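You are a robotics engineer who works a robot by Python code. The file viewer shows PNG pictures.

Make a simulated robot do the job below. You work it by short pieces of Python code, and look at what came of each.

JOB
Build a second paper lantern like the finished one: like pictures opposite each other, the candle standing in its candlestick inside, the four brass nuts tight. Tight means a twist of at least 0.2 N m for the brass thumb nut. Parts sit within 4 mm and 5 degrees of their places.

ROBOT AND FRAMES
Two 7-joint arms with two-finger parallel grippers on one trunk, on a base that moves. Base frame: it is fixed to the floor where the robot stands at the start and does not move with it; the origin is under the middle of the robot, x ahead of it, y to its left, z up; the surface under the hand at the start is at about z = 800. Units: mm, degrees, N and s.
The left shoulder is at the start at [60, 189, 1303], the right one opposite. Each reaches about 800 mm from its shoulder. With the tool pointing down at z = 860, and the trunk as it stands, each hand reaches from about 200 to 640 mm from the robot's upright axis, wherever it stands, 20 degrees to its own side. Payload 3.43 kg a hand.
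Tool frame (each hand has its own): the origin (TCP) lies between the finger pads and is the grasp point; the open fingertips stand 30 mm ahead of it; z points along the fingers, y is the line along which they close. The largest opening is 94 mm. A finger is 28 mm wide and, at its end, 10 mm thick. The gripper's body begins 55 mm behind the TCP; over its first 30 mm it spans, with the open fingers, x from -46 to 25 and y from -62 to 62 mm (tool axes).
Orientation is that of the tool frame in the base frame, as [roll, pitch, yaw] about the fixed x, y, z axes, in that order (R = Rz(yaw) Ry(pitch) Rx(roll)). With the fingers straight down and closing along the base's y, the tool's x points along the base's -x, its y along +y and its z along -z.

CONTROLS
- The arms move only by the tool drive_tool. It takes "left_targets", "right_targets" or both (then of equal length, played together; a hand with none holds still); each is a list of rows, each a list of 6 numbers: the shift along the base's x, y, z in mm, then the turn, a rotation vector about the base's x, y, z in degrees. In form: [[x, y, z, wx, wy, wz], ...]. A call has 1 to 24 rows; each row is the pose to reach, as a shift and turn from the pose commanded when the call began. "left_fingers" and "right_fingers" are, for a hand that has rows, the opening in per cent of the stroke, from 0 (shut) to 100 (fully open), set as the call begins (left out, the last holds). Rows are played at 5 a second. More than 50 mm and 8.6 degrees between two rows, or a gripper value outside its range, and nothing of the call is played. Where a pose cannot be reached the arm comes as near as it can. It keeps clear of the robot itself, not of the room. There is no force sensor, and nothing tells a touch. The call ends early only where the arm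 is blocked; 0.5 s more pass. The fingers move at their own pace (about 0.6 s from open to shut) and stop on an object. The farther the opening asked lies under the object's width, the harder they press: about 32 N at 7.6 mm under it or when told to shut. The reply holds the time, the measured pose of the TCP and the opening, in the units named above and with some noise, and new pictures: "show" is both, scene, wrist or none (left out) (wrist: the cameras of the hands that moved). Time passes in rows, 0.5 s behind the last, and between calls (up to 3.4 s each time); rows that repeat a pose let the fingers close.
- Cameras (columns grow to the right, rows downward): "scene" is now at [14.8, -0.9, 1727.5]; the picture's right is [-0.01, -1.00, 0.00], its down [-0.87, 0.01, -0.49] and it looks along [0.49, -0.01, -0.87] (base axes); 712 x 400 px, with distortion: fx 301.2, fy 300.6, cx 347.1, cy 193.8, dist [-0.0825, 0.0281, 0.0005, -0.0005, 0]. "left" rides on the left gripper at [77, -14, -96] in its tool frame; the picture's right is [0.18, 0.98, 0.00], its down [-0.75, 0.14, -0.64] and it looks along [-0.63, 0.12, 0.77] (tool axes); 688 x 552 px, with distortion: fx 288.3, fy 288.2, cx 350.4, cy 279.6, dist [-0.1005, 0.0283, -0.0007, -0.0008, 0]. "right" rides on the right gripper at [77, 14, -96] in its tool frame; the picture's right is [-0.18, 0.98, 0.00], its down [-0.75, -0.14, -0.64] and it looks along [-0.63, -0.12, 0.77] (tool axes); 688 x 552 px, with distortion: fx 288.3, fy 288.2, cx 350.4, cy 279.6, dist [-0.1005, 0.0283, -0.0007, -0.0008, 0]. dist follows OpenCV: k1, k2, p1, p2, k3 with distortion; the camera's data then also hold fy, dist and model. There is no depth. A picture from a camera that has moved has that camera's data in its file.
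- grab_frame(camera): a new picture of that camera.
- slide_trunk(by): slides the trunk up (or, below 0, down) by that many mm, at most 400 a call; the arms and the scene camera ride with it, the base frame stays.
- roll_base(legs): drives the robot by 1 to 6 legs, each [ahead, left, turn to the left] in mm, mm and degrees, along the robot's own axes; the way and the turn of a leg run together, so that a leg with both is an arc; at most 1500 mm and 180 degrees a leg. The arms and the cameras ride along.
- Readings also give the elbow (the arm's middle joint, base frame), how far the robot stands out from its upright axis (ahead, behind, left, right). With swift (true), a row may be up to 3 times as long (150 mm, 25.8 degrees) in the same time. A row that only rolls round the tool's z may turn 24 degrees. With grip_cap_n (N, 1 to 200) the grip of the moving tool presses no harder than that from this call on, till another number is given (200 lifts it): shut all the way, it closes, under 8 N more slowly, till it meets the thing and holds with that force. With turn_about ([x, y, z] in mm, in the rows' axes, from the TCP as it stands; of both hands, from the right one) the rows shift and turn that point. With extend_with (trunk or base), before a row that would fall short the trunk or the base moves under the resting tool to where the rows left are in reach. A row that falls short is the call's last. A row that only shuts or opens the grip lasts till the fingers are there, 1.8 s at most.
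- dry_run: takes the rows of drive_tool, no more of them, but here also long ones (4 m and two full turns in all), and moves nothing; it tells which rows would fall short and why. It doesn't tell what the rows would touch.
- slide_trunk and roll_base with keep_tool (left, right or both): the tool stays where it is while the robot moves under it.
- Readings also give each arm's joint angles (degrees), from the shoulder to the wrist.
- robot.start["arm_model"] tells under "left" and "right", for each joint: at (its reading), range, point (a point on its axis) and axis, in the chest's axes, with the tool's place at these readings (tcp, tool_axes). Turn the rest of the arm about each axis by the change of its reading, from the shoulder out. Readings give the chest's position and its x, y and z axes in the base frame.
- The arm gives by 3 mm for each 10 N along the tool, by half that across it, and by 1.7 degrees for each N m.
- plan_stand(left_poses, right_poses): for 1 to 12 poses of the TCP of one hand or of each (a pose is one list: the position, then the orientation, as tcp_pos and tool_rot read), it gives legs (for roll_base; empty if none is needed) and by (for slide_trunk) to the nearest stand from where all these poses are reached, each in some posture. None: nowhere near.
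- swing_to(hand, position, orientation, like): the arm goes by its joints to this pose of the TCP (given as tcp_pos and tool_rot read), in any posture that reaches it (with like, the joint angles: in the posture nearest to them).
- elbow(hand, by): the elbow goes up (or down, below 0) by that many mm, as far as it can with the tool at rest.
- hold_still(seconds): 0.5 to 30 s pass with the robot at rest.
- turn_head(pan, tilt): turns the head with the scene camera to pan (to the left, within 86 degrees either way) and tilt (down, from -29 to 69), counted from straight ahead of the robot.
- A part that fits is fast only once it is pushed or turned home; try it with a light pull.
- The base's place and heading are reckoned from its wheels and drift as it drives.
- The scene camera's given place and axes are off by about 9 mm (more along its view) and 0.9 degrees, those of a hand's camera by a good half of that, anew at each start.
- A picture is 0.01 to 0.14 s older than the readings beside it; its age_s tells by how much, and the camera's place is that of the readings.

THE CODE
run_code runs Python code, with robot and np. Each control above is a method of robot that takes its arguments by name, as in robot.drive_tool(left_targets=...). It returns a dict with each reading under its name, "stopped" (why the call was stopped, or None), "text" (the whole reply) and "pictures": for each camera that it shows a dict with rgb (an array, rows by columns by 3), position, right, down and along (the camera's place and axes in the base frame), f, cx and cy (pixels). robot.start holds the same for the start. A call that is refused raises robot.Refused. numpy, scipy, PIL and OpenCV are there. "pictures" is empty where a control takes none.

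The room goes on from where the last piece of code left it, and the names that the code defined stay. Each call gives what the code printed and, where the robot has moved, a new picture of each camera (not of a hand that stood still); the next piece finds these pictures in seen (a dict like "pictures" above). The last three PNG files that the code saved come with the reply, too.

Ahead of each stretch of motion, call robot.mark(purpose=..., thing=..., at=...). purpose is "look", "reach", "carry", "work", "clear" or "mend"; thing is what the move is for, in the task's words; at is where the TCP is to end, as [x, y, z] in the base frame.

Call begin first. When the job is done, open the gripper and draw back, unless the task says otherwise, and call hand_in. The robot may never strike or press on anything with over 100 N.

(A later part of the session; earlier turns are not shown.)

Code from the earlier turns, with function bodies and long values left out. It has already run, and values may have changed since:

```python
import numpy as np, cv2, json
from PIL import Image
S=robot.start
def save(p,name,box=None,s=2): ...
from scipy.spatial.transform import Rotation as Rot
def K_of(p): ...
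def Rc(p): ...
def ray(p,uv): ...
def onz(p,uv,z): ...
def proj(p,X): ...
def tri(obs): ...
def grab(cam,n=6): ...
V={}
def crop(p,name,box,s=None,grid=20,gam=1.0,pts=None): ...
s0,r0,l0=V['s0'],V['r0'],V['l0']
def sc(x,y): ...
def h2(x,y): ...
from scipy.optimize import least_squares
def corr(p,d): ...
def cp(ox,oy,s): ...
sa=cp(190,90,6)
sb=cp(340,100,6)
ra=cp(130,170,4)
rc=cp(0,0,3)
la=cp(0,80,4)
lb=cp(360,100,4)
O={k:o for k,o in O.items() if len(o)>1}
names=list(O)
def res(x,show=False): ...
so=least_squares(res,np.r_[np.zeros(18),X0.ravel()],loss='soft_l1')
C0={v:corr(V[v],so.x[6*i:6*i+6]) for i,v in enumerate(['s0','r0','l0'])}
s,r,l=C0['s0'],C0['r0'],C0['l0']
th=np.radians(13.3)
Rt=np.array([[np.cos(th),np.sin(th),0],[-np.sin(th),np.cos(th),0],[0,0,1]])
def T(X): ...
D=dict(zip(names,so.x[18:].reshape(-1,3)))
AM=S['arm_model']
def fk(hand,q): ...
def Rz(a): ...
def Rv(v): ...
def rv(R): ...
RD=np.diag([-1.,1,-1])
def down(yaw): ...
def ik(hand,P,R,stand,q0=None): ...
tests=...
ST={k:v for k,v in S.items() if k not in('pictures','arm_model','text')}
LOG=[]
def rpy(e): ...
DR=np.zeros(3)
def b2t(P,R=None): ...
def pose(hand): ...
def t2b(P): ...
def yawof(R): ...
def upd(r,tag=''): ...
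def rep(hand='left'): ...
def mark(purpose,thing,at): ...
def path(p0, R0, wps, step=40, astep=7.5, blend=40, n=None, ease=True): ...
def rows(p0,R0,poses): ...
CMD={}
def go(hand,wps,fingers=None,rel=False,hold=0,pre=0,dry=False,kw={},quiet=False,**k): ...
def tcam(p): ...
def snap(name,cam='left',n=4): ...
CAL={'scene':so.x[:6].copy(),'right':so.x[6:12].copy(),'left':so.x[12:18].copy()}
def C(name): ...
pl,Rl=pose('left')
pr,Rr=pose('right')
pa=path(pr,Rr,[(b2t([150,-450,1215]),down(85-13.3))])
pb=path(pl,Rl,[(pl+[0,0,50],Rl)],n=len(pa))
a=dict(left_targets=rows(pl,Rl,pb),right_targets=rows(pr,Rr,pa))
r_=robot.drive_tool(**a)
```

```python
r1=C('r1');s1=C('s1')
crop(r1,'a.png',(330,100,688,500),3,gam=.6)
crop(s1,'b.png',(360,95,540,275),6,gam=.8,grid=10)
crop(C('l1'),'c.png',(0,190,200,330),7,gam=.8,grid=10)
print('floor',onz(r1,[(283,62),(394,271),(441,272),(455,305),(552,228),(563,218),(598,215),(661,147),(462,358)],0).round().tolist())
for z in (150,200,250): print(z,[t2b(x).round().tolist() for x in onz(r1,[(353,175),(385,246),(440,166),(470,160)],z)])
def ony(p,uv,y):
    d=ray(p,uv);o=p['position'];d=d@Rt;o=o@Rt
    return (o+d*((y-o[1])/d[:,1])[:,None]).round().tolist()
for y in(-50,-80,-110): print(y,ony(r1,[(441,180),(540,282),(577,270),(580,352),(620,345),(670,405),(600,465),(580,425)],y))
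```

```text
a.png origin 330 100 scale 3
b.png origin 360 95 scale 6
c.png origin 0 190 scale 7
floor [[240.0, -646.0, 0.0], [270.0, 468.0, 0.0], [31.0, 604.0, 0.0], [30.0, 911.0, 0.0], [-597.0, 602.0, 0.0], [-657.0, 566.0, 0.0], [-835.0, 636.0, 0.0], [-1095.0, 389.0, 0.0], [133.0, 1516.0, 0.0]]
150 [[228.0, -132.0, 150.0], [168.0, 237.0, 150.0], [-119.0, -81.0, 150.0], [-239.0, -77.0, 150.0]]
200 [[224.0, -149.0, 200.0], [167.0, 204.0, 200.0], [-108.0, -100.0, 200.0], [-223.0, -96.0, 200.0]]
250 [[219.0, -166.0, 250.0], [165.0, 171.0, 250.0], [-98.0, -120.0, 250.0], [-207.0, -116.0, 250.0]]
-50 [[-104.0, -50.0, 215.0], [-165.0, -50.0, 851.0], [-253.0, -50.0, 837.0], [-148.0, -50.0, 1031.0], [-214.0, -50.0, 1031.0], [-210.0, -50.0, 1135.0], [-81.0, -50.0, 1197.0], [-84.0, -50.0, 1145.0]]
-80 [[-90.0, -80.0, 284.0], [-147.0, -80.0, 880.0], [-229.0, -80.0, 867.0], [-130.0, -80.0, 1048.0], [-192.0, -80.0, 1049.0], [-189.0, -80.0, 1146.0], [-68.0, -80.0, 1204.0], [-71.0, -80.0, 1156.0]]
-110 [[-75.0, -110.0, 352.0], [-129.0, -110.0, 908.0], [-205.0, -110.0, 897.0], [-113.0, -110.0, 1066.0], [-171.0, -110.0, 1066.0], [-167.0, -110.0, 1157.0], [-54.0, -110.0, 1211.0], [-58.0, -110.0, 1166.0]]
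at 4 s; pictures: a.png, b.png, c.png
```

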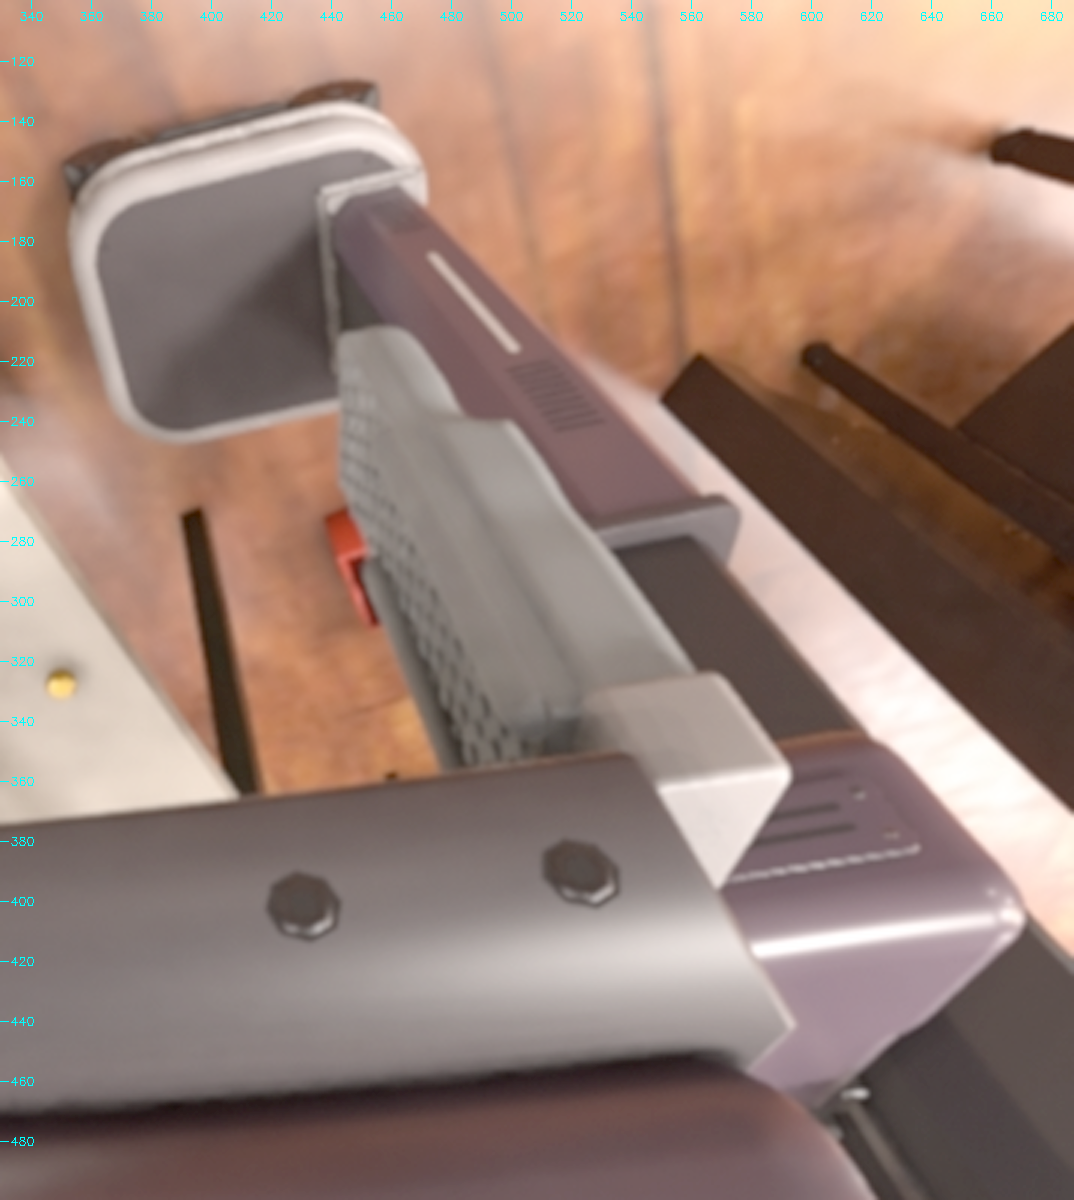

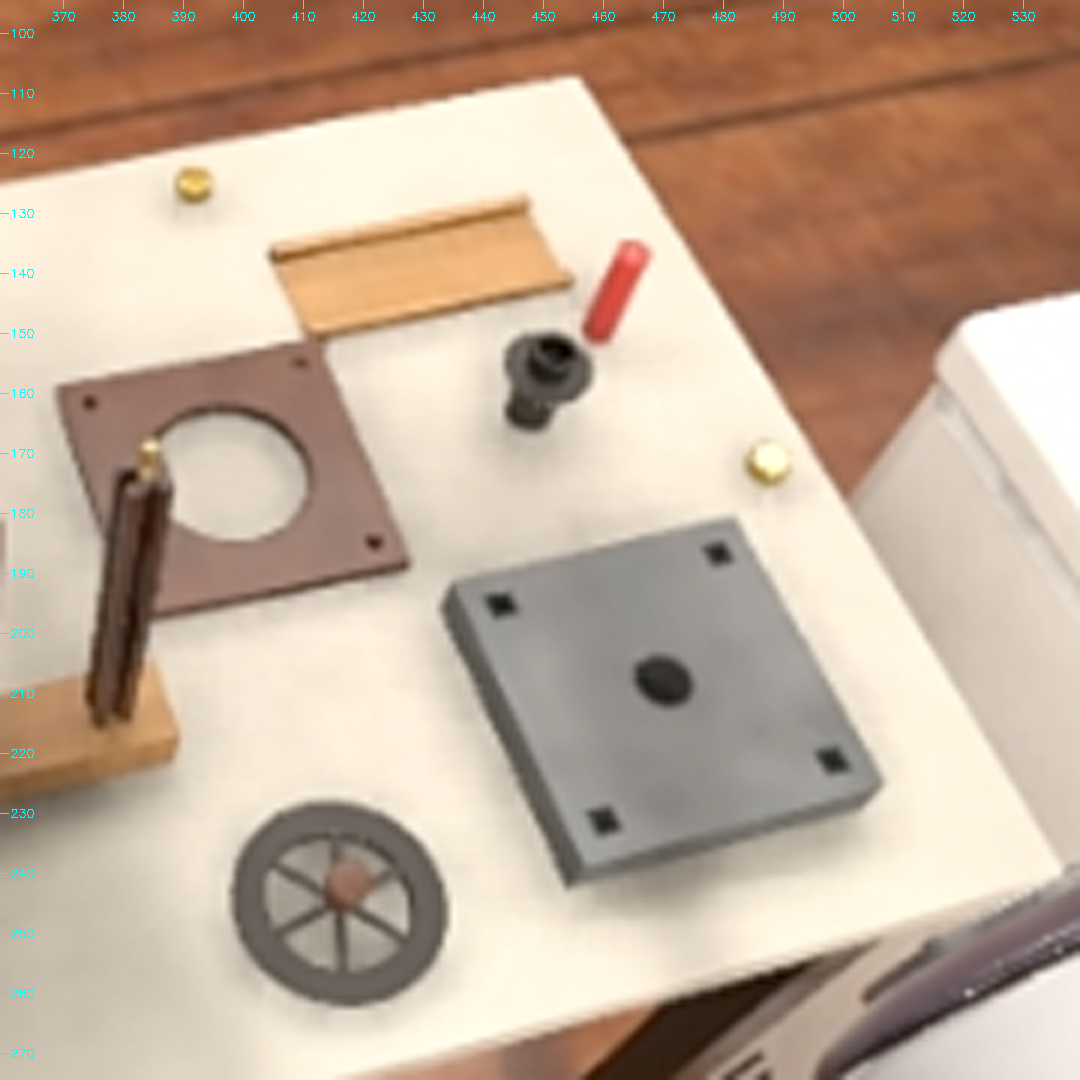

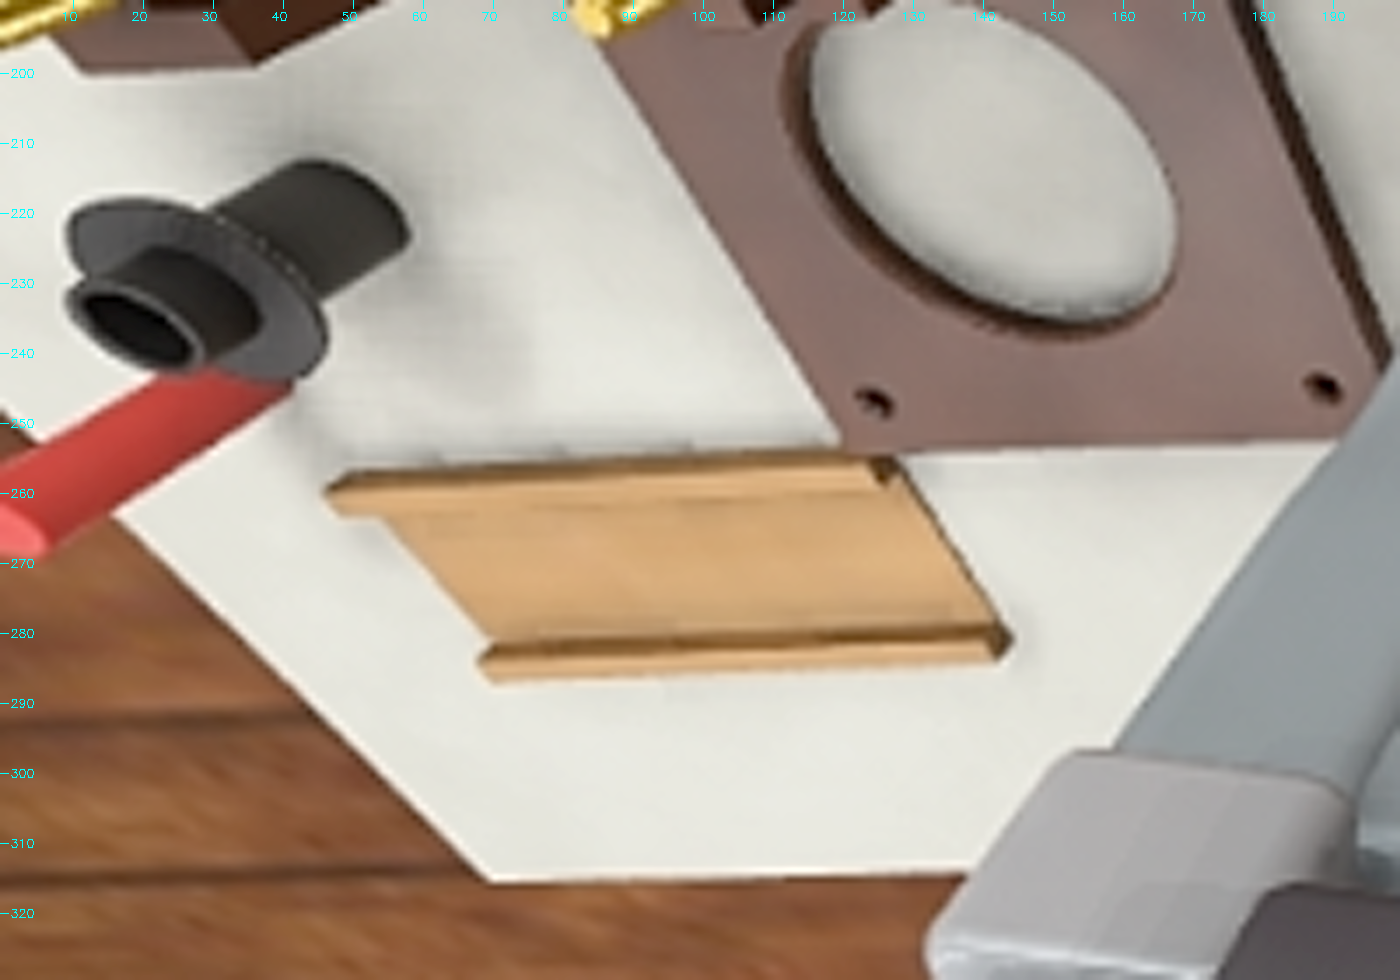

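```python
s1c=cp(360,95,6);l1c=cp(0,190,7);r0c=cp(235,300,10)
crop(r1,'a.png',(10,100,310,330),4,gam=.8)
print('cup',*tri([(C('s1'),s1c(554,352)),(C('l1'),l1c(137,325)),(C('r0'),r0c(335,435))]))
print('candletop',*tri([(C('s1'),s1c(634,253)),(C('l1'),l1c(8,530)),(C('r0'),r0c(178,685))]))
print('pan',*tri([(C('s1'),s1c(548,368)),(C('l1'),l1c(198,289)),(C('r0'),r0c(352,368))]))
for st in [(50,-325,-45)]:
    for k,(P,y) in tests.items():
        print(' ',k,[(z,)+ik('left',P,down(y),st+(z,)) for z in (1250,1300)])
```

```text
a.png origin 10 100 scale 4
cup [ 588.02 -547.6   860.65] [array([0.1, 0.1]), array([-0.8,  0.9]), array([ 0.5, -0.8])]
candletop [ 643.57 -626.98  869.88] [array([ 0.2, -0.1]), array([-1.1,  0.8]), array([ 0.6, -1. ])]
pan [ 588.89 -549.41  841.52] [array([0. , 0.3]), array([-0.4,  1.1]), array([ 0.1, -0.5])]
  cstick [(1250, np.float64(0.0), array([ 4., 68., 18., 61., -0., 33., -4.])), (1300, np.float64(0.0), array([ 4., 80.,  9., 59., -0., 31., -4.]))]
  candle [(1250, np.float64(0.0), array([ 2., 90., -3., 40., -0., 54., -2.])), (1300, np.float64(4.0), array([  2., 105., -12.,  32.,  -0.,  55.,  -2.]))]
  hole [(1250, np.float64(0.0), array([-19.,  41.,  39.,  94.,   0.,   6.,  18.])), (1300, np.float64(0.0), array([-19.,  51.,  40.,  86.,   1.,   3.,  18.]))]
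  nutB [(1250, np.float64(48.6), array([ 29., 108., -12.,  24.,  -0.,  55.,  16.])), (1300, np.float64(64.0), array([ 29., 114., -12.,  20.,  -0.,  52.,  16.]))]
  nutC [(1250, np.float64(0.0), array([-12.,  89.,   2.,  47.,   0.,  42.,  12.])), (1300, np.float64(0.0), array([-12., 104.,  -3.,  33.,   0.,  46.,  12.]))]
  post1 [(1250, np.float64(0.0), array([ 96.,  20.,  29., 107.,  -0.,  24.,  39.])), (1300, np.float64(0.0), array([ 96.,  27.,  33., 103.,  -0.,  17.,  39.]))]
  post4 [(1250, np.float64(0.0), array([ 51.,   4.,  36., 131.,  -0.,   8.,  85.])), (1300, np.float64(0.0), array([ 51.,  24.,  28., 135.,   1.,  -6.,  84.]))]
  sockFR [(1250, np.float64(0.0), array([-14.,  28.,  20.,  89.,   0.,  42., -31.])), (1300, np.float64(0.0), array([-14.,  33.,  23.,  88.,   0.,  36., -31.]))]
  sockNL [(1250, np.float64(0.0), array([-26.,   5.,  34., 128.,   0.,  13., -19.])), (1300, np.float64(0.0), array([-26.,  13.,  40., 123.,   1.,   4., -19.]))]
  panelhi [(1250, np.float64(49.9), array([-23.,  18., -12., 112.,   0.,  55.,  68.])), (1300, np.float64(20.9), array([-23.,  23., -12., 111.,   0.,  55.,  68.]))]
  panelhi2 [(1250, np.float64(45.2), array([ -8.,  14., -12., 116.,   0.,  55., -37.])), (1300, np.float64(14.6), array([ -8.,  20., -12., 116.,   0.,  55., -37.]))]
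  p1 [(1250, np.float64(0.0), array([103.,  49.,  17.,  71.,  -0.,  42.,  32.])), (1300, np.float64(0.0), array([103.,  55.,  18.,  68.,  -0.,  38.,  32.]))]
  p2 [(1250, np.float64(46.6), array([111.,  81., -12.,  49.,  -0.,  55.,  24.])), (1300, np.float64(43.7), array([111.,  89., -12.,  42.,  -0.,  55.,  24.]))]
  p3 [(1250, np.float64(12.4), array([ 91.,  76., -12.,  59.,  -0.,  55.,  44.])), (1300, np.float64(7.2), array([ 91.,  84., -12.,  52.,  -0.,  55.,  44.]))]
  p4 [(1250, np.float64(92.3), array([100.,  87., -12.,  38.,  -0.,  55.,  35.])), (1300, np.float64(92.2), array([100.,  93., -12.,  32.,  -0.,  55.,  35.]))]
  lid [(1250, np.float64(0.0), array([  1.,  37.,  70., 108.,  -0., -35., -46.])), (1300, np.float64(0.0), array([  1.,  49.,  71.,  96.,  -0., -36., -46.]))]
  nutA [(1250, np.float64(0.0), array([120.,  43.,  58.,  99.,   0., -20.,  15.])), (1300, np.float64(0.0), array([120.,  55.,  57.,  90.,   0., -21.,  14.]))]
at 4 s; pictures: a.png
```

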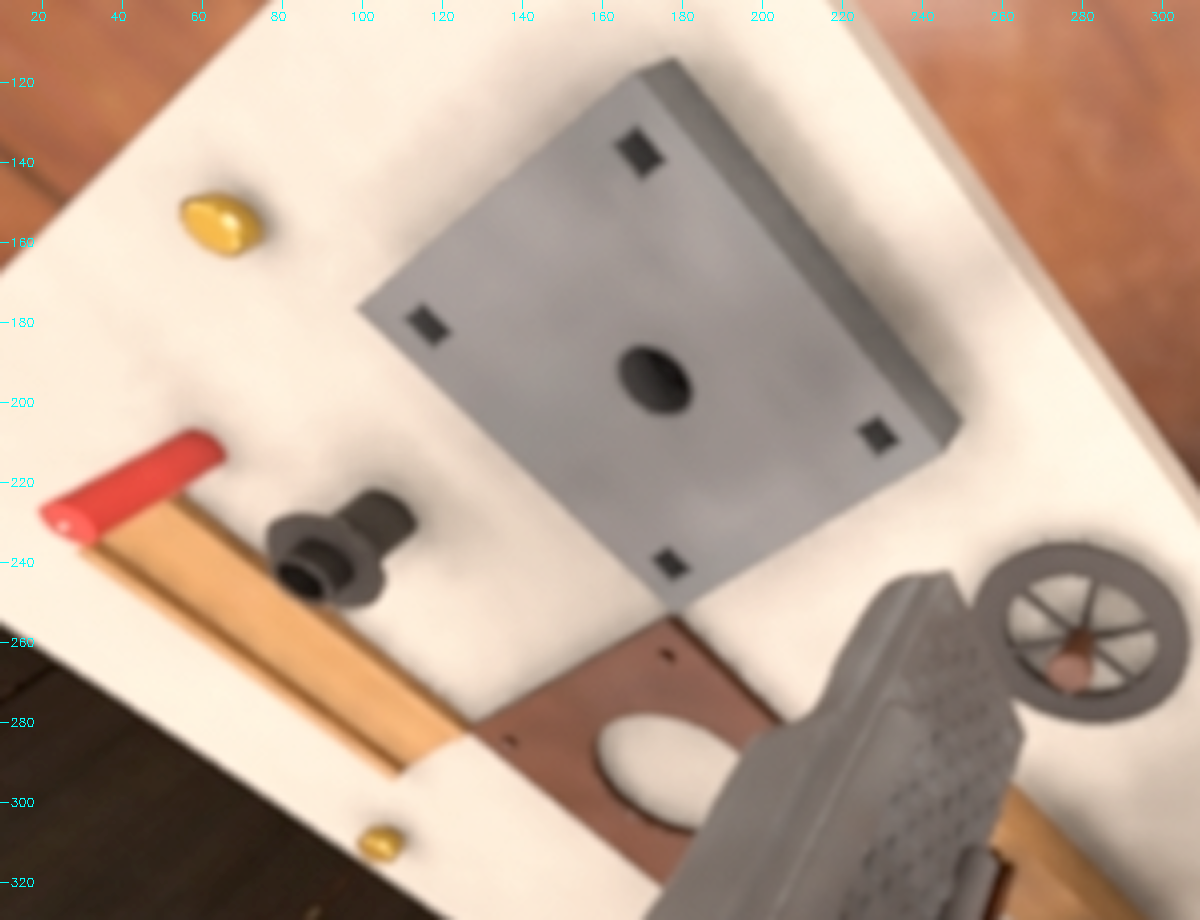

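```python
def stand():
    x,y,h=ST['robot x, y, heading'];p=b2t([x,y,0]);return p[0],p[1],h-13.3+DR[2]
def roll(u,v,h,**k):
    u0,v0,h0=stand();dh=h-h0;d=Rz(-h0)@[u-u0,v-v0,0];t=np.radians(dh)
    d=Rz(-dh/2)@d/(np.sinc(t/2/np.pi))
    leg=[float(round(d[0],1)),float(round(d[1],1)),float(round(dh,2))];print('leg',leg)
    r_=robot.roll_base(legs=[leg],**k);upd(r_,'roll');print('stand',np.array(stand()));rep('left');CMD['left']=pose('left');return r_
def trunk(z,**k):
    r_=robot.slide_trunk(by=float(round(z-ST['chest position'][2],1)),**k);upd(r_,'trunk');rep('left');CMD['left']=pose('left');return r_
mark('reach','candlestick',[487,-516,1177])
r_=roll(70,-335,-45);print(r_['text'])
snap('s2','scene');snap('l2','left');snap('r2','right');
```

```text
leg [229.6, -258.6, -31.7]
stand [  76.76 -335.56  -45.5 ]
left t=6.6 pos [ 485.64 -520.27 1175.7 ] yaw -45.70 zaxis [-0.07  0.07] w 93.9 q [-3.4, 16.5, 17.3, 106.6, 0.0, 39.7, 3.4] chest z 1303.3
time_s: 6.6
left_tcp_pos: [592.3, -394.6, 1175.7]
left_tool_rot: [180.0, -0.1, 147.6]
left_width: 93.9
left_joint angles: [-3.4, 16.5, 17.3, 106.6, 0.0, 39.7, 3.4]
left_elbow: [430.4, -274.2, 1568.0]
right_tcp_pos: [33.8, -769.1, 1215.3]
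right_tool_rot: [-179.9, 0.2, -127.5]
right_width: 93.8
right_joint angles: [71.5, 0.9, 13.5, 125.9, 0.3, 39.8, -156.6]
right_elbow: [80.7, -573.0, 1606.9]
trunk travel left (down, up): [-875.0, 115.0]
robot x, y, heading: [151.9, -308.9, -32.2]
stands out: [468.0, 242.0, 266.0, 554.0]
chest position: [148.1, -312.5, 1303.3]
chest axes: [[0.845, -0.5347, -0.0013], [0.5347, 0.845, 0.0015], [0.0003, -0.002, 1.0]]
head pan, tilt: [-0.8, 60.3]
at 7 s; pictures: scene, right, left
```

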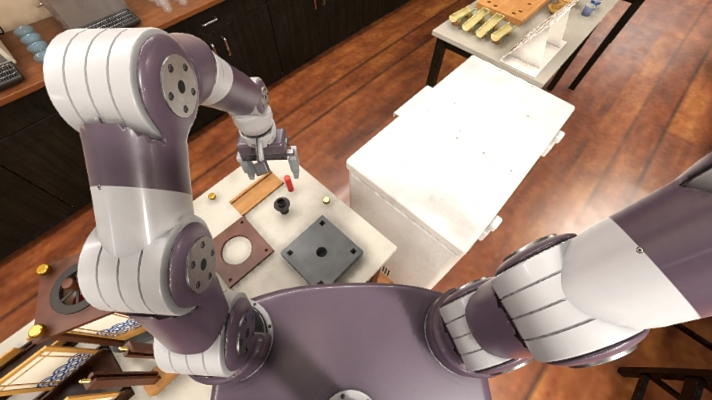

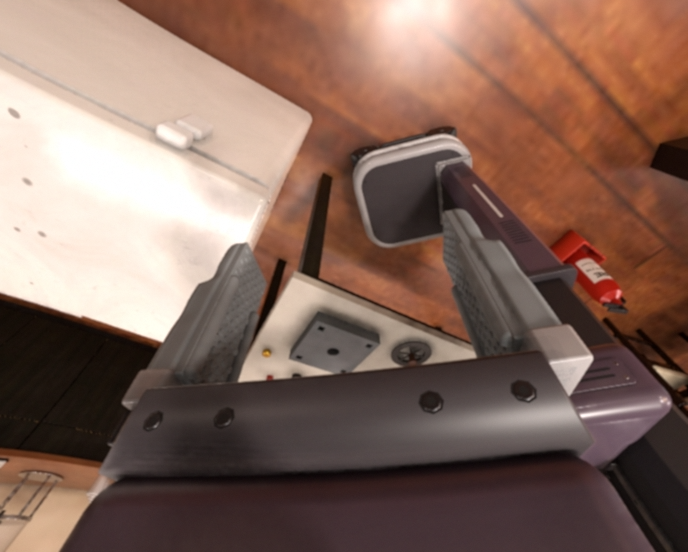

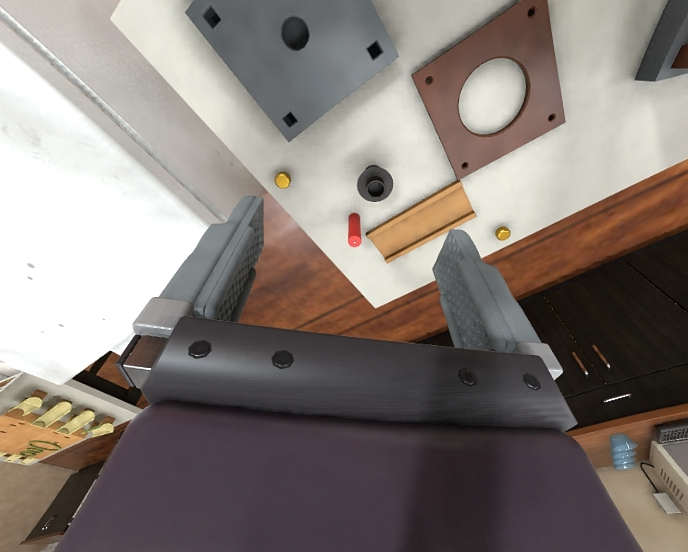

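```python
l2=C('l2')
crop(l2,'a.png',(180,0,410,150),6,gam=.7,grid=10)
crop(l2,'b.png',(330,150,420,260),10,gam=.6,grid=10)
crop(l2,'c.png',(400,0,580,190),6,gam=.7,grid=10)
```

```text
a.png origin 180 0 scale 6
b.png origin 330 150 scale 10
c.png origin 400 0 scale 6
at 7 s; pictures: a.png, b.png, c.png
```

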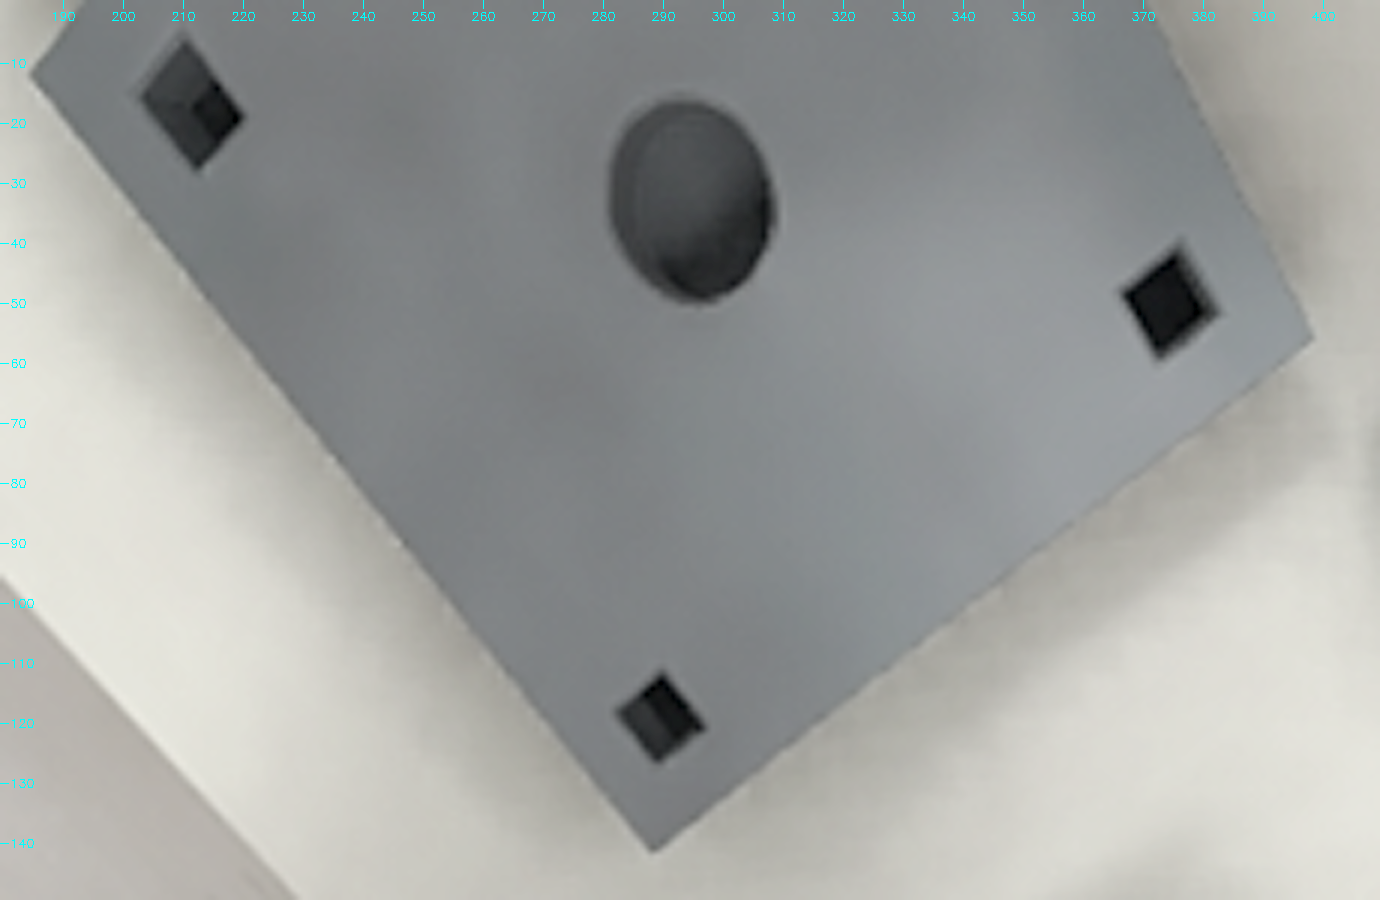

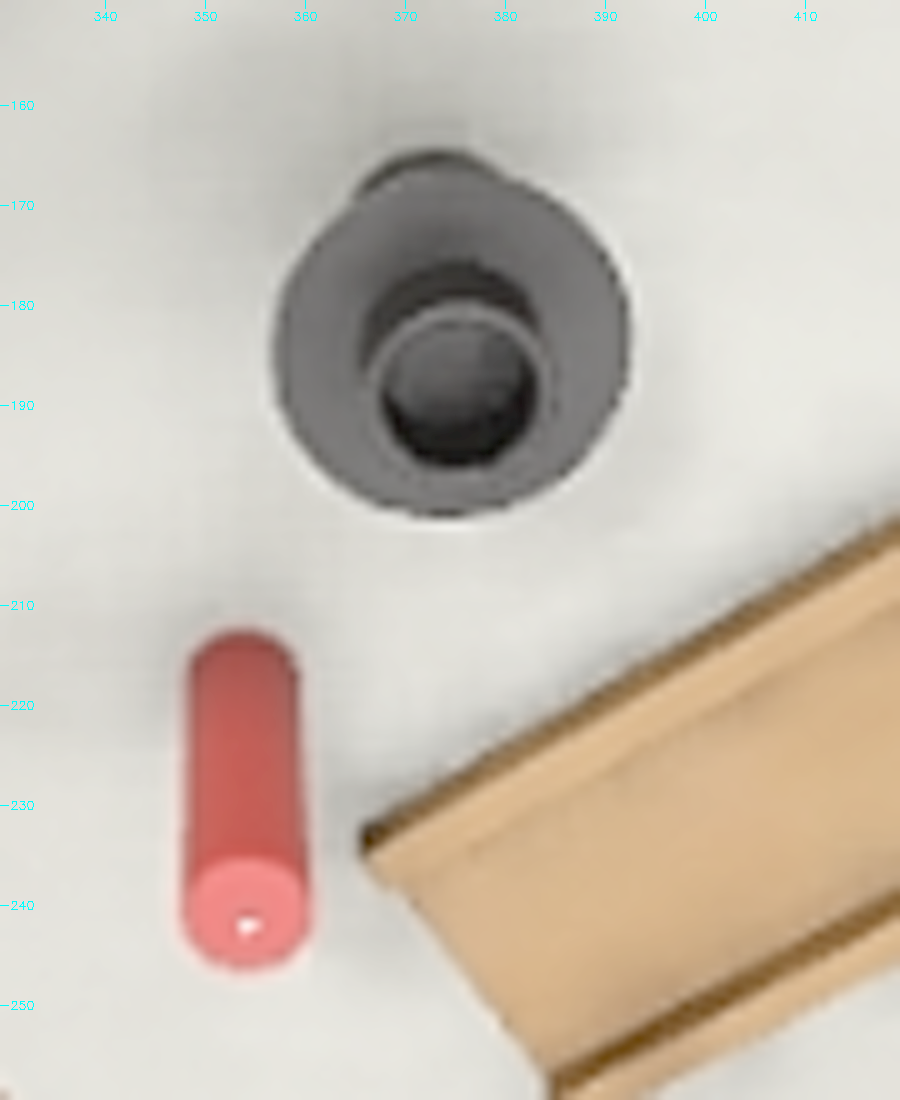

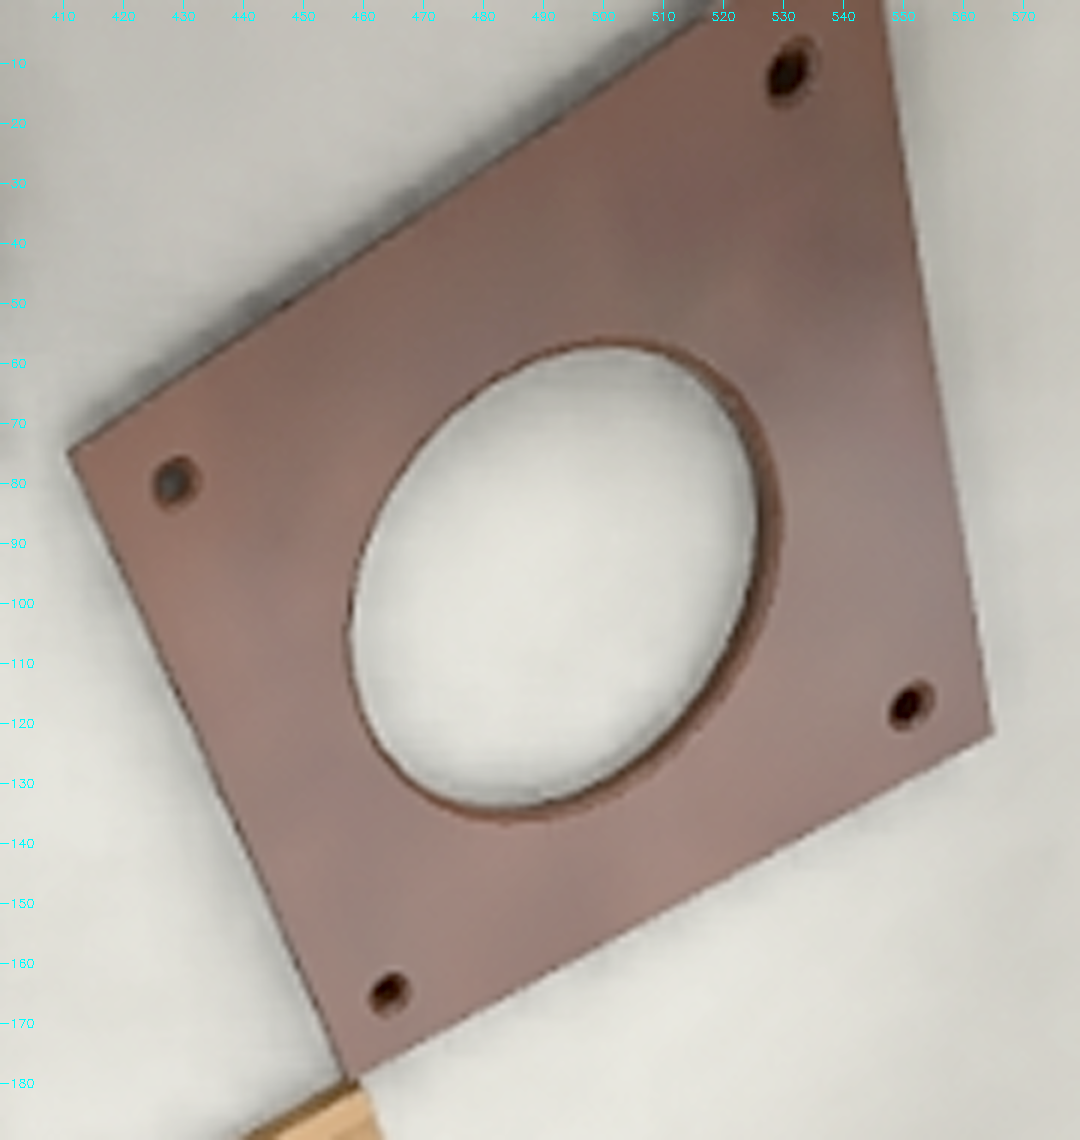

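```python
from scipy.ndimage import map_coordinates, gaussian_filter
def fproj(p,pos,R,X):
    c=(X-pos)@R;x=c[:,0]/c[:,2];y=c[:,1]/c[:,2];k1,k2,p1,p2,k3=p['dist'];r2=x*x+y*y;f=1+r2*(k1+r2*(k2+r2*k3))
    return np.c_[p['f']*(x*f+2*p1*x*y+p2*(r2+2*x*x))+p['cx'],p['fy']*(y*f+p1*(r2+2*y*y)+2*p2*x*y)+p['cy']]
PAR={};SIG={};PRI={}
def par(n,val,sig=None):
    PAR[n]=np.atleast_1d(np.array(val,float));PRI[n]=PAR[n].copy();SIG[n]=np.broadcast_to(np.array(1e3 if sig is None else sig,float),PAR[n].shape).copy()
for c_,sg in (('scene',[6,6,9,.6,.6,.6]),('left',[3,3,4,.35,.35,.35]),('right',[3,3,4,.35,.35,.35])):
    par('cal_'+c_,np.zeros(6),sg);PAR['cal_'+c_]=CAL[c_].copy()
VST={}
def reg(v,st,sig=(.3,.3,.3,.05,.05,.05)):
    VST[v]=st;V[v]['R0']=Rc(V[v]);par('v_'+v,np.zeros(6),sig)
    if 'st_'+st not in PAR: par('st_'+st,np.zeros(3),[8,8,1.])
def sfix(v,P):   # (rotation, shift) that takes this view's odometry-frame data into the true table frame
    s_=P['st_'+VST[v]];e=P['v_'+v];c=np.array([371.,-526,0]);M=Rz(s_[2]);t=c-M@c+[s_[0],s_[1],0]
    o=V[v]['tcp'][0] if 'tcp' in V[v] else V[v]['position'];E=Rv(e[3:])
    return M@E, M@(o-E@o+e[:3])+t
def campose(v,P):
    p=V[v];d=P['cal_'+p['cam']];R=p['R0'];M,t=sfix(v,P)
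    return M@(p['position']+R@d[:3])+t, M@R@Rv(d[3:])
def toolpose(v,P=None):
    M,t=sfix(v,P or PAR);return M@V[v]['tcp'][0]+t, M@V[v]['tcp'][1]
def C(v):
    q=dict(V[v]);pos,R=campose(v,PAR);q['position']=pos;q['right'],q['down'],q['along']=R.T;return q
def seg(f,t0=.1,t1=.9):
    g=lambda P,t,v=None:(lambda a,b:np.array(a)+np.outer(t0+(t1-t0)*t,np.array(b)-np.array(a)))(*f(P));return g
def circ(f,a0=0,a1=360):
    def g(P,t,v=None):
        c,r_=f(P);a=np.radians(a0+(a1-a0)*t);return np.array(c)+r_*np.c_[np.cos(a),np.sin(a),0*a]
    return g
OBS={}   # key -> (view, curve fn, t, pixel, normal, sigma)
def addpt(v,name,f,uv,sg=.5):
    g=lambda P,t,v=None:np.array([f(P),f(P)],float)
    OBS[(v,name)]=(v,g,np.zeros(2),np.array([uv,uv],float),np.eye(2),sg)
def occl(v,uv):
    m=V[v].get('mask');ok=(uv[:,0]>4)&(uv[:,1]>4)&(uv[:,0]<V[v]['rgb'].shape[1]-5)&(uv[:,1]<V[v]['rgb'].shape[0]-5)
    if m is not None: ok[ok]&=m[uv[ok,1].astype(int),uv[ok,0].astype(int)]==0
    return ok
def addedge(v,name,g,w=2.5,sg=.3,minc=5,nmax=24,pol=0,ch=None):
    p=V[v]
    if 'f32' not in p: p['f32']=gaussian_filter(p['rgb'].astype(np.float32),(.5,.5,0))
    pos,R=campose(v,PAR);X=g(PAR,np.linspace(0,1,20),v);cc=(X-pos)@R
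    OBS.pop((v,name),None)
    if (cc[:,2]<.45*np.linalg.norm(cc,axis=1)).all(): return 0
    uv=fproj(p,pos,R,X);L=np.linalg.norm(np.diff(uv,axis=0),axis=1).sum()
    n=int(np.clip(L/2,3,nmax));t=(np.arange(n)+.5)/n
    X=g(PAR,t,v);cc=(X-pos)@R;uv=fproj(p,pos,R,X);d=fproj(p,pos,R,g(PAR,t+1e-3,v))-uv;d/=np.linalg.norm(d,axis=1,keepdims=True);nr=np.c_[-d[:,1],d[:,0]]
    ok=occl(v,uv)&(cc[:,2]>.45*np.linalg.norm(cc,axis=1));s_=np.arange(-w-1,w+1.01,.125);T_=[];U=[];N=[]
    for i in np.where(ok)[0]:
        pr=np.mean([np.array([map_coordinates(p['f32'][...,c],((uv[i]+o*d[i])+s_[:,None]*nr[i]).T[::-1],order=1,mode='nearest') for c in range(3)]) for o in(-.7,0,.7)],0)
        gr=(pr[:,8:]-pr[:,:-8]);ss=s_[4:-4]
        if ch is not None: m=np.array(ch,float)@gr;m=np.abs(m) if pol==0 else np.maximum(pol*m,0)
        else: m=np.linalg.norm(gr,axis=0)/1.73 if pol==0 else np.maximum(pol*gr.mean(0),0)
        m=np.convolve(m,np.hanning(9)/np.hanning(9).sum(),'same');j=np.argmax(m)
        if j<4 or j>len(m)-5 or m[j]<minc: continue
        ww=np.maximum(m[max(j-8,0):j+9]-.6*m[j],0);o=(ww*ss[max(j-8,0):j+9]).sum()/ww.sum()
        T_.append(t[i]);U.append(uv[i]+o*nr[i]);N.append(nr[i])
    if len(T_)>=2: OBS[(v,name)]=(v,g,np.array(T_),np.array(U),np.array(N),sg*max(1,(len(T_)/6)**.5))
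    return len(T_)
class Rec(dict):
    def __getitem__(s_,k): s_.used.add(k);return dict.__getitem__(s_,k)
def ores(o,P,cam=None):
    v,g,t,U,N,sg=o;pos,R=cam or campose(v,P);return ((fproj(V[v],pos,R,g(P,t,v))-U)*N).sum(1)
def solve(free=None,keys=None,it=6,show=True,cov=()):
    keys=[k for k in OBS if keys is None or keys(k)];dep={}
    for k in keys:
        P=Rec(PAR);P.used=set();ores(OBS[k],P);dep[k]=P.used
    names=sorted(set().union(*dep.values()));names=[n for n in names if free is None or free(n)]
    off={};N=0
    for n in names: off[n]=N;N+=len(PAR[n])
    for _ in range(it):
        H=np.zeros((N,N));b=np.zeros(N);cams={}
        def cam(v,n=None,i=None):
            if (v,n,i) not in cams: cams[(v,n,i)]=campose(v,PAR)
            return cams[(v,n,i)]
        for k in keys:
            o=OBS[k];ns=[n for n in dep[k] if n in off]
            if not ns: continue
            r0_=ores(o,PAR,cam(o[0]));J=[];ix=[]
            for n in ns:
                isc=n[:3] in('cal','st_') or n[:2]=='v_'
                for i in range(len(PAR[n])):
                    PAR[n][i]+=1e-3;J.append((ores(o,PAR,cam(o[0],n,i) if isc else cam(o[0]))-r0_)/1e-3);PAR[n][i]-=1e-3;ix.append(off[n]+i)
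            J=np.array(J).T;w=1/o[5]**2/(1+(r0_/(.6 if _>1 else 3))**2)
            H[np.ix_(ix,ix)]+=J.T@(J*w[:,None]);b[ix]+=J.T@(w*r0_)
        for n in names:
            ix=np.arange(len(PAR[n]))+off[n];H[ix,ix]+=1/SIG[n]**2;b[ix]+=(PAR[n]-PRI[n])/SIG[n]**2
        dx=-np.linalg.solve(H,b)
        for n in names: PAR[n]+=dx[off[n]:off[n]+len(PAR[n])]
    Cv=np.sqrt(np.diag(np.linalg.inv(H)))
    if show:
        for v in dict.fromkeys(k[0] for k in keys):
            e=np.concatenate([ores(OBS[k],PAR) for k in keys if k[0]==v]);bad=[(k[1],round(float(np.median(ores(OBS[k],PAR))),1)) for k in keys if k[0]==v and np.median(np.abs(ores(OBS[k],PAR)))>.7]
            if show is True or v in show: print(v,len(e),'mad %.2f'%np.median(np.abs(e)),PAR['v_'+v],bad)
    for n in cov:
        if n in off: print(n,PAR[n],'+-',Cv[off[n]:off[n]+len(PAR[n])])
def over(v,name,box,curves=(),s=None,gam=.7,obs=True):
    im=V[v]['rgb'];x0,y0,x1,y1=[int(round(a)) for a in box];x0=max(x0,0);y0=max(y0,0);x1=min(x1,im.shape[1]);y1=min(y1,im.shape[0])
    s=s or max(1,int(min(1100/(x1-x0),900/(y1-y0))));crop(V[v],name,(x0,y0,x1,y1),s,10 if s>5 else 20,gam);c=np.array(Image.open(name));pos,R=campose(v,PAR)
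    f=lambda uv:((uv-[x0,y0]+.5)*s*16).astype(np.int32)
    for g in curves: cv2.polylines(c,[f(fproj(V[v],pos,R,g(PAR,np.linspace(0,1,40),v)))],False,(0,255,0),1,cv2.LINE_AA,4)
    if obs:
        for k,o in OBS.items():
            if k[0]==v:
                for a in f(o[3]): cv2.circle(c,tuple(int(z) for z in a),20,(255,0,255),-1,cv2.LINE_AA,4)
    Image.fromarray(c).save(name)
def around(v,X,m=25):
    uv=proj(C(v),X).reshape(-1,2);return (*(uv.min(0)-m),*(uv.max(0)+m))
for v,st in dict(s0='0',r0='0',l0='0',s1='0',r1='0',l1='0',s2='1',l2='1',r2='1').items(): reg(v,st)
SIG['st_0'][:]=1e-3
par('base',[371.5,-526,0]);par('basez',[831]);par('baseh',[91]);par('pitch',[71]);par('sockh',[7.5]);par('holer',[14]);par('tabz',[800],[1.5])
par('plate',[589,-343,-1.3]);par('platez',[807]);par('plateh',[88]);par('plater',[45]);par('pholer',[5])
def B(P,x,y,z=0): b=P['base'];return Rz(b[2])@[x,y,0]+[b[0],b[1],P['basez'][0]+z]
def PL(P,x,y,z=0): b=P['plate'];return Rz(b[2])@[x,y,0]+[b[0],b[1],P['platez'][0]+z]
CN={'NL':(-1,1),'NR':(-1,-1),'FR':(1,-1),'FL':(1,1)}
def fb(c,key='baseh',F=B,z=None): return lambda P:F(P,CN[c][0]*P[key][0],CN[c][1]*P[key][0])
def fbb(c): return lambda P:np.r_[fb(c)(P)[:2],P['tabz'][0]]
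def free_pt(n,val,zt=False):
    if n not in PAR: par(n,val[:2] if zt else val)
    return (lambda P:np.r_[P[n],P['tabz'][0]]) if zt else (lambda P:P[n])
a2=cp(180,0,6);b2=cp(330,150,10);c2=cp(400,0,6);r1c=cp(10,100,4)
pts={
'bNR':(fb('NR'),dict(l2=a2(28,75),r0=ra(50,257),r1=r1c(638,73),s1=s1c(884,782))),
'bFR':(fb('FR'),dict(l2=a2(654,854),r1=r1c(356,307),s1=s1c(734,517))),
'bFL':(fb('FL'),dict(l2=a2(1315,339),r0=ra(626,428),r1=r1c(676,615),s1=s1c(455,581))),
'bNL':(fb('NL'),dict(r0=ra(380,81),r1=r1c(946,452),s1=s1c(585,867))),
'bNLb':(fbb('NL'),dict(r0=ra(406,56),r1=r1c(964,420),s1=s1c(570,888))),
'bNRb':(fbb('NR'),dict(r1=r1c(676,57))),
'sNR':(fb('NR','pitch'),dict(l2=a2(190,104),r0=ra(117,276),r1=r1c(639,152),s1=s1c(833,760))),
'sFR':(fb('FR','pitch'),dict(l2=a2(660,718),r1=r1c(428,325),s1=s1c(718,553))),
'sFL':(fb('FL','pitch'),dict(l2=a2(1170,301),r0=ra(561,410),r1=r1c(671,564),s1=s1c(501,605))),
'sNL':(fb('NL','pitch'),dict(r0=ra(369,154),r1=r1c(878,436),s1=s1c(604,821))),
'hole':(lambda P:B(P,0,0),dict(l2=a2(693,200),r0=ra(341,345),r1=r1c(654,380),s1=s1c(664,681))),
'pNR':(fb('NR','pitch',PL),dict(l2=c2(176,481),r0=ra(726,457),r1=r1c(667,655),s1=s1c(374,542))),
'pFR':(fb('FR','pitch',PL),dict(l2=c2(390,993),r0=ra(834,631),r1=r1c(511,741),s1=s1c(301,362),l1=l1c(875,403),l0=la(436,727))),
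'pFL':(fb('FL','pitch',PL),dict(l2=c2(911,704),r0=ra(1071,568),s1=s1c(90,402),l1=l1c(1323,388),l0=la(708,719))),
'pNL':(fb('NL','pitch',PL),dict(l2=c2(791,72),r0=ra(993,376))),
'pcNR':(fb('NR','plateh',PL),dict(l2=c2(66,453),s1=s1c(409,565))),
'pcFL':(fb('FL','plateh',PL),dict(l2=c2(994,734),s1=s1c(56,386))),
'tFR':(free_pt('tFR',[860,-712],True),dict(l2=(375.3,307.2),l1=l1c(489,883),l0=la(220,1001),s1=s1c(578,76))),
'cup':(free_pt('cup',[588,-548,860]),dict(l2=b2(460,391),s1=s1c(554,352),l1=l1c(137,325),r0=r0c(335,435),r1=r1c(300,581))),
'ctop':(free_pt('ctop',[643,-627,870]),dict(l2=b2(246,914),s1=s1c(634,253),r0=r0c(178,683),r1=r1c(68,523))),
}
for n,(f,o) in pts.items():
    for v,uv in o.items(): addpt(v,n,f,uv)
for n in ['nutA','nutB','lidknob','stud1','stud2','stud3','stud4','p1tr','p1tl','p4tr','prack_fl','tray','modelknob']:
    f=free_pt(n,Rt@D[n])
    for v,uv in O[n].items(): addpt(v,n,f,uv,.7)
for n in ['rack_nr','prack_nl','prack_nr']:
    f=free_pt(n,Rt@D[n],True)
    for v,uv in O[n].items(): addpt(v,n,f,uv,.7)
solve(cov=['cal_left','cal_right','cal_scene','st_1','base','basez','baseh','pitch','tabz','plate','platez','plateh','cup','ctop','stud1','stud4'])
```

```text
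l2 32 mad 0.16 [ 0.    0.    0.02  0.   -0.01  0.  ] []
r0 48 mad 0.11 [-0.    0.01 -0.05  0.01  0.01 -0.  ] []
r1 30 mad 0.18 [-0.   -0.01  0.01 -0.    0.    0.01] [('bNR', -0.8)]
s1 36 mad 0.14 [-0.    0.   -0.01  0.01  0.   -0.  ] [('pcNR', 0.2)]
l1 8 mad 0.07 [ 0.04 -0.04  0.08 -0.03 -0.02  0.  ] []
l0 24 mad 0.03 [-0.05  0.03 -0.09  0.02  0.01 -0.01] []
s0 32 mad 0.07 [ 0.01 -0.    0.02 -0.01 -0.01  0.  ] []
cal_left [-0.51  0.52 -3.05 -0.52 -0.41  0.31] +- [2.05 1.79 2.04 0.16 0.15 0.17]
cal_right [ 1.27 -3.87  3.57  0.64  0.57 -0.39] +- [1.47 1.41 1.93 0.13 0.15 0.16]
cal_scene [-1.24 -5.09 -1.22  0.94 -0.23  0.7 ] +- [3.53 3.32 4.02 0.2  0.2  0.19]
st_1 [1.94 1.51 0.46] +- [1.74 1.96 0.16]
base [ 370.25 -519.09   -0.19] +- [0.72 0.83 0.22]
basez [833.44] +- [1.58]
baseh [91.53] +- [0.39]
pitch [69.96] +- [0.29]
tabz [800.41] +- [1.38]
plate [ 584.56 -337.11   -1.95] +- [1.37 1.3  0.24]
platez [809.55] +- [1.67]
plateh [88.31] +- [0.56]
cup [ 583.62 -541.22  864.1 ] +- [1.46 1.47 1.76]
ctop [ 633.59 -614.53  877.8 ] +- [1.95 1.76 2.12]
stud1 [ 436.27   32.5  1088.86] +- [3.58 2.36 6.35]
stud4 [ 438.75 -209.41 1085.56] +- [4.43 1.51 3.73]
at 7 s; pictures: none, as the robot has not moved
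```

```python
CUR='1'
def sync():
    global DR
    s_=PAR['st_'+CUR] if 'st_'+CUR in PAR else np.zeros(3);c=np.array([371.,-526,0]);t=c-Rz(s_[2])@c+[s_[0],s_[1],0]
    raw={h:(t2b(p),(Rz(DR[2])@Rt).T@R) for h,(p,R) in CMD.items()}
    DR=np.array([t[0],t[1],s_[2]])
    for h,(p,R) in raw.items(): CMD[h]=b2t(p,R)
def snap(name,cam='left',n=4):
    global DR
    keep=DR;DR=np.zeros(3)
    p=grab(cam,n);p.pop('all');q=tcam(p);q['cam']=cam;q['ST']=dict(ST)
    if cam!='scene': q['tcp']=pose(cam)
    DR=keep;V[name]=q;reg(name,CUR);return q
sync()
mark('reach','candlestick',[583.6,-541.2,880])
trunk(1250)
go('left',[([583.6,-541.2,935],down(-45))],fingers=55)
snap('l3');crop(V['l3'],'a.png',(200,0,560,330),3,gam=.7)
```

```text
left t=7.8 pos [ 490.5  -516.99 1122.7 ] yaw -45.24 zaxis [-0.14  0.  ] w 93.9 q [-3.3, 16.5, 17.2, 106.5, 0.0, 39.7, 3.3] chest z 1248.7
left t=9.9 pos [ 582.93 -541.65  935.3 ] yaw -45.24 zaxis [-0.14  0.14] w 51.9 q [3.5, 51.8, 20.4, 79.6, -0.1, 28.3, -3.4] chest z 1248.7
   off cmd [-0.67 -0.45  0.3 ] [ 0.14  0.14 -0.24]
a.png origin 200 0 scale 3
at 10 s; pictures: scene, right, left, a.png
```

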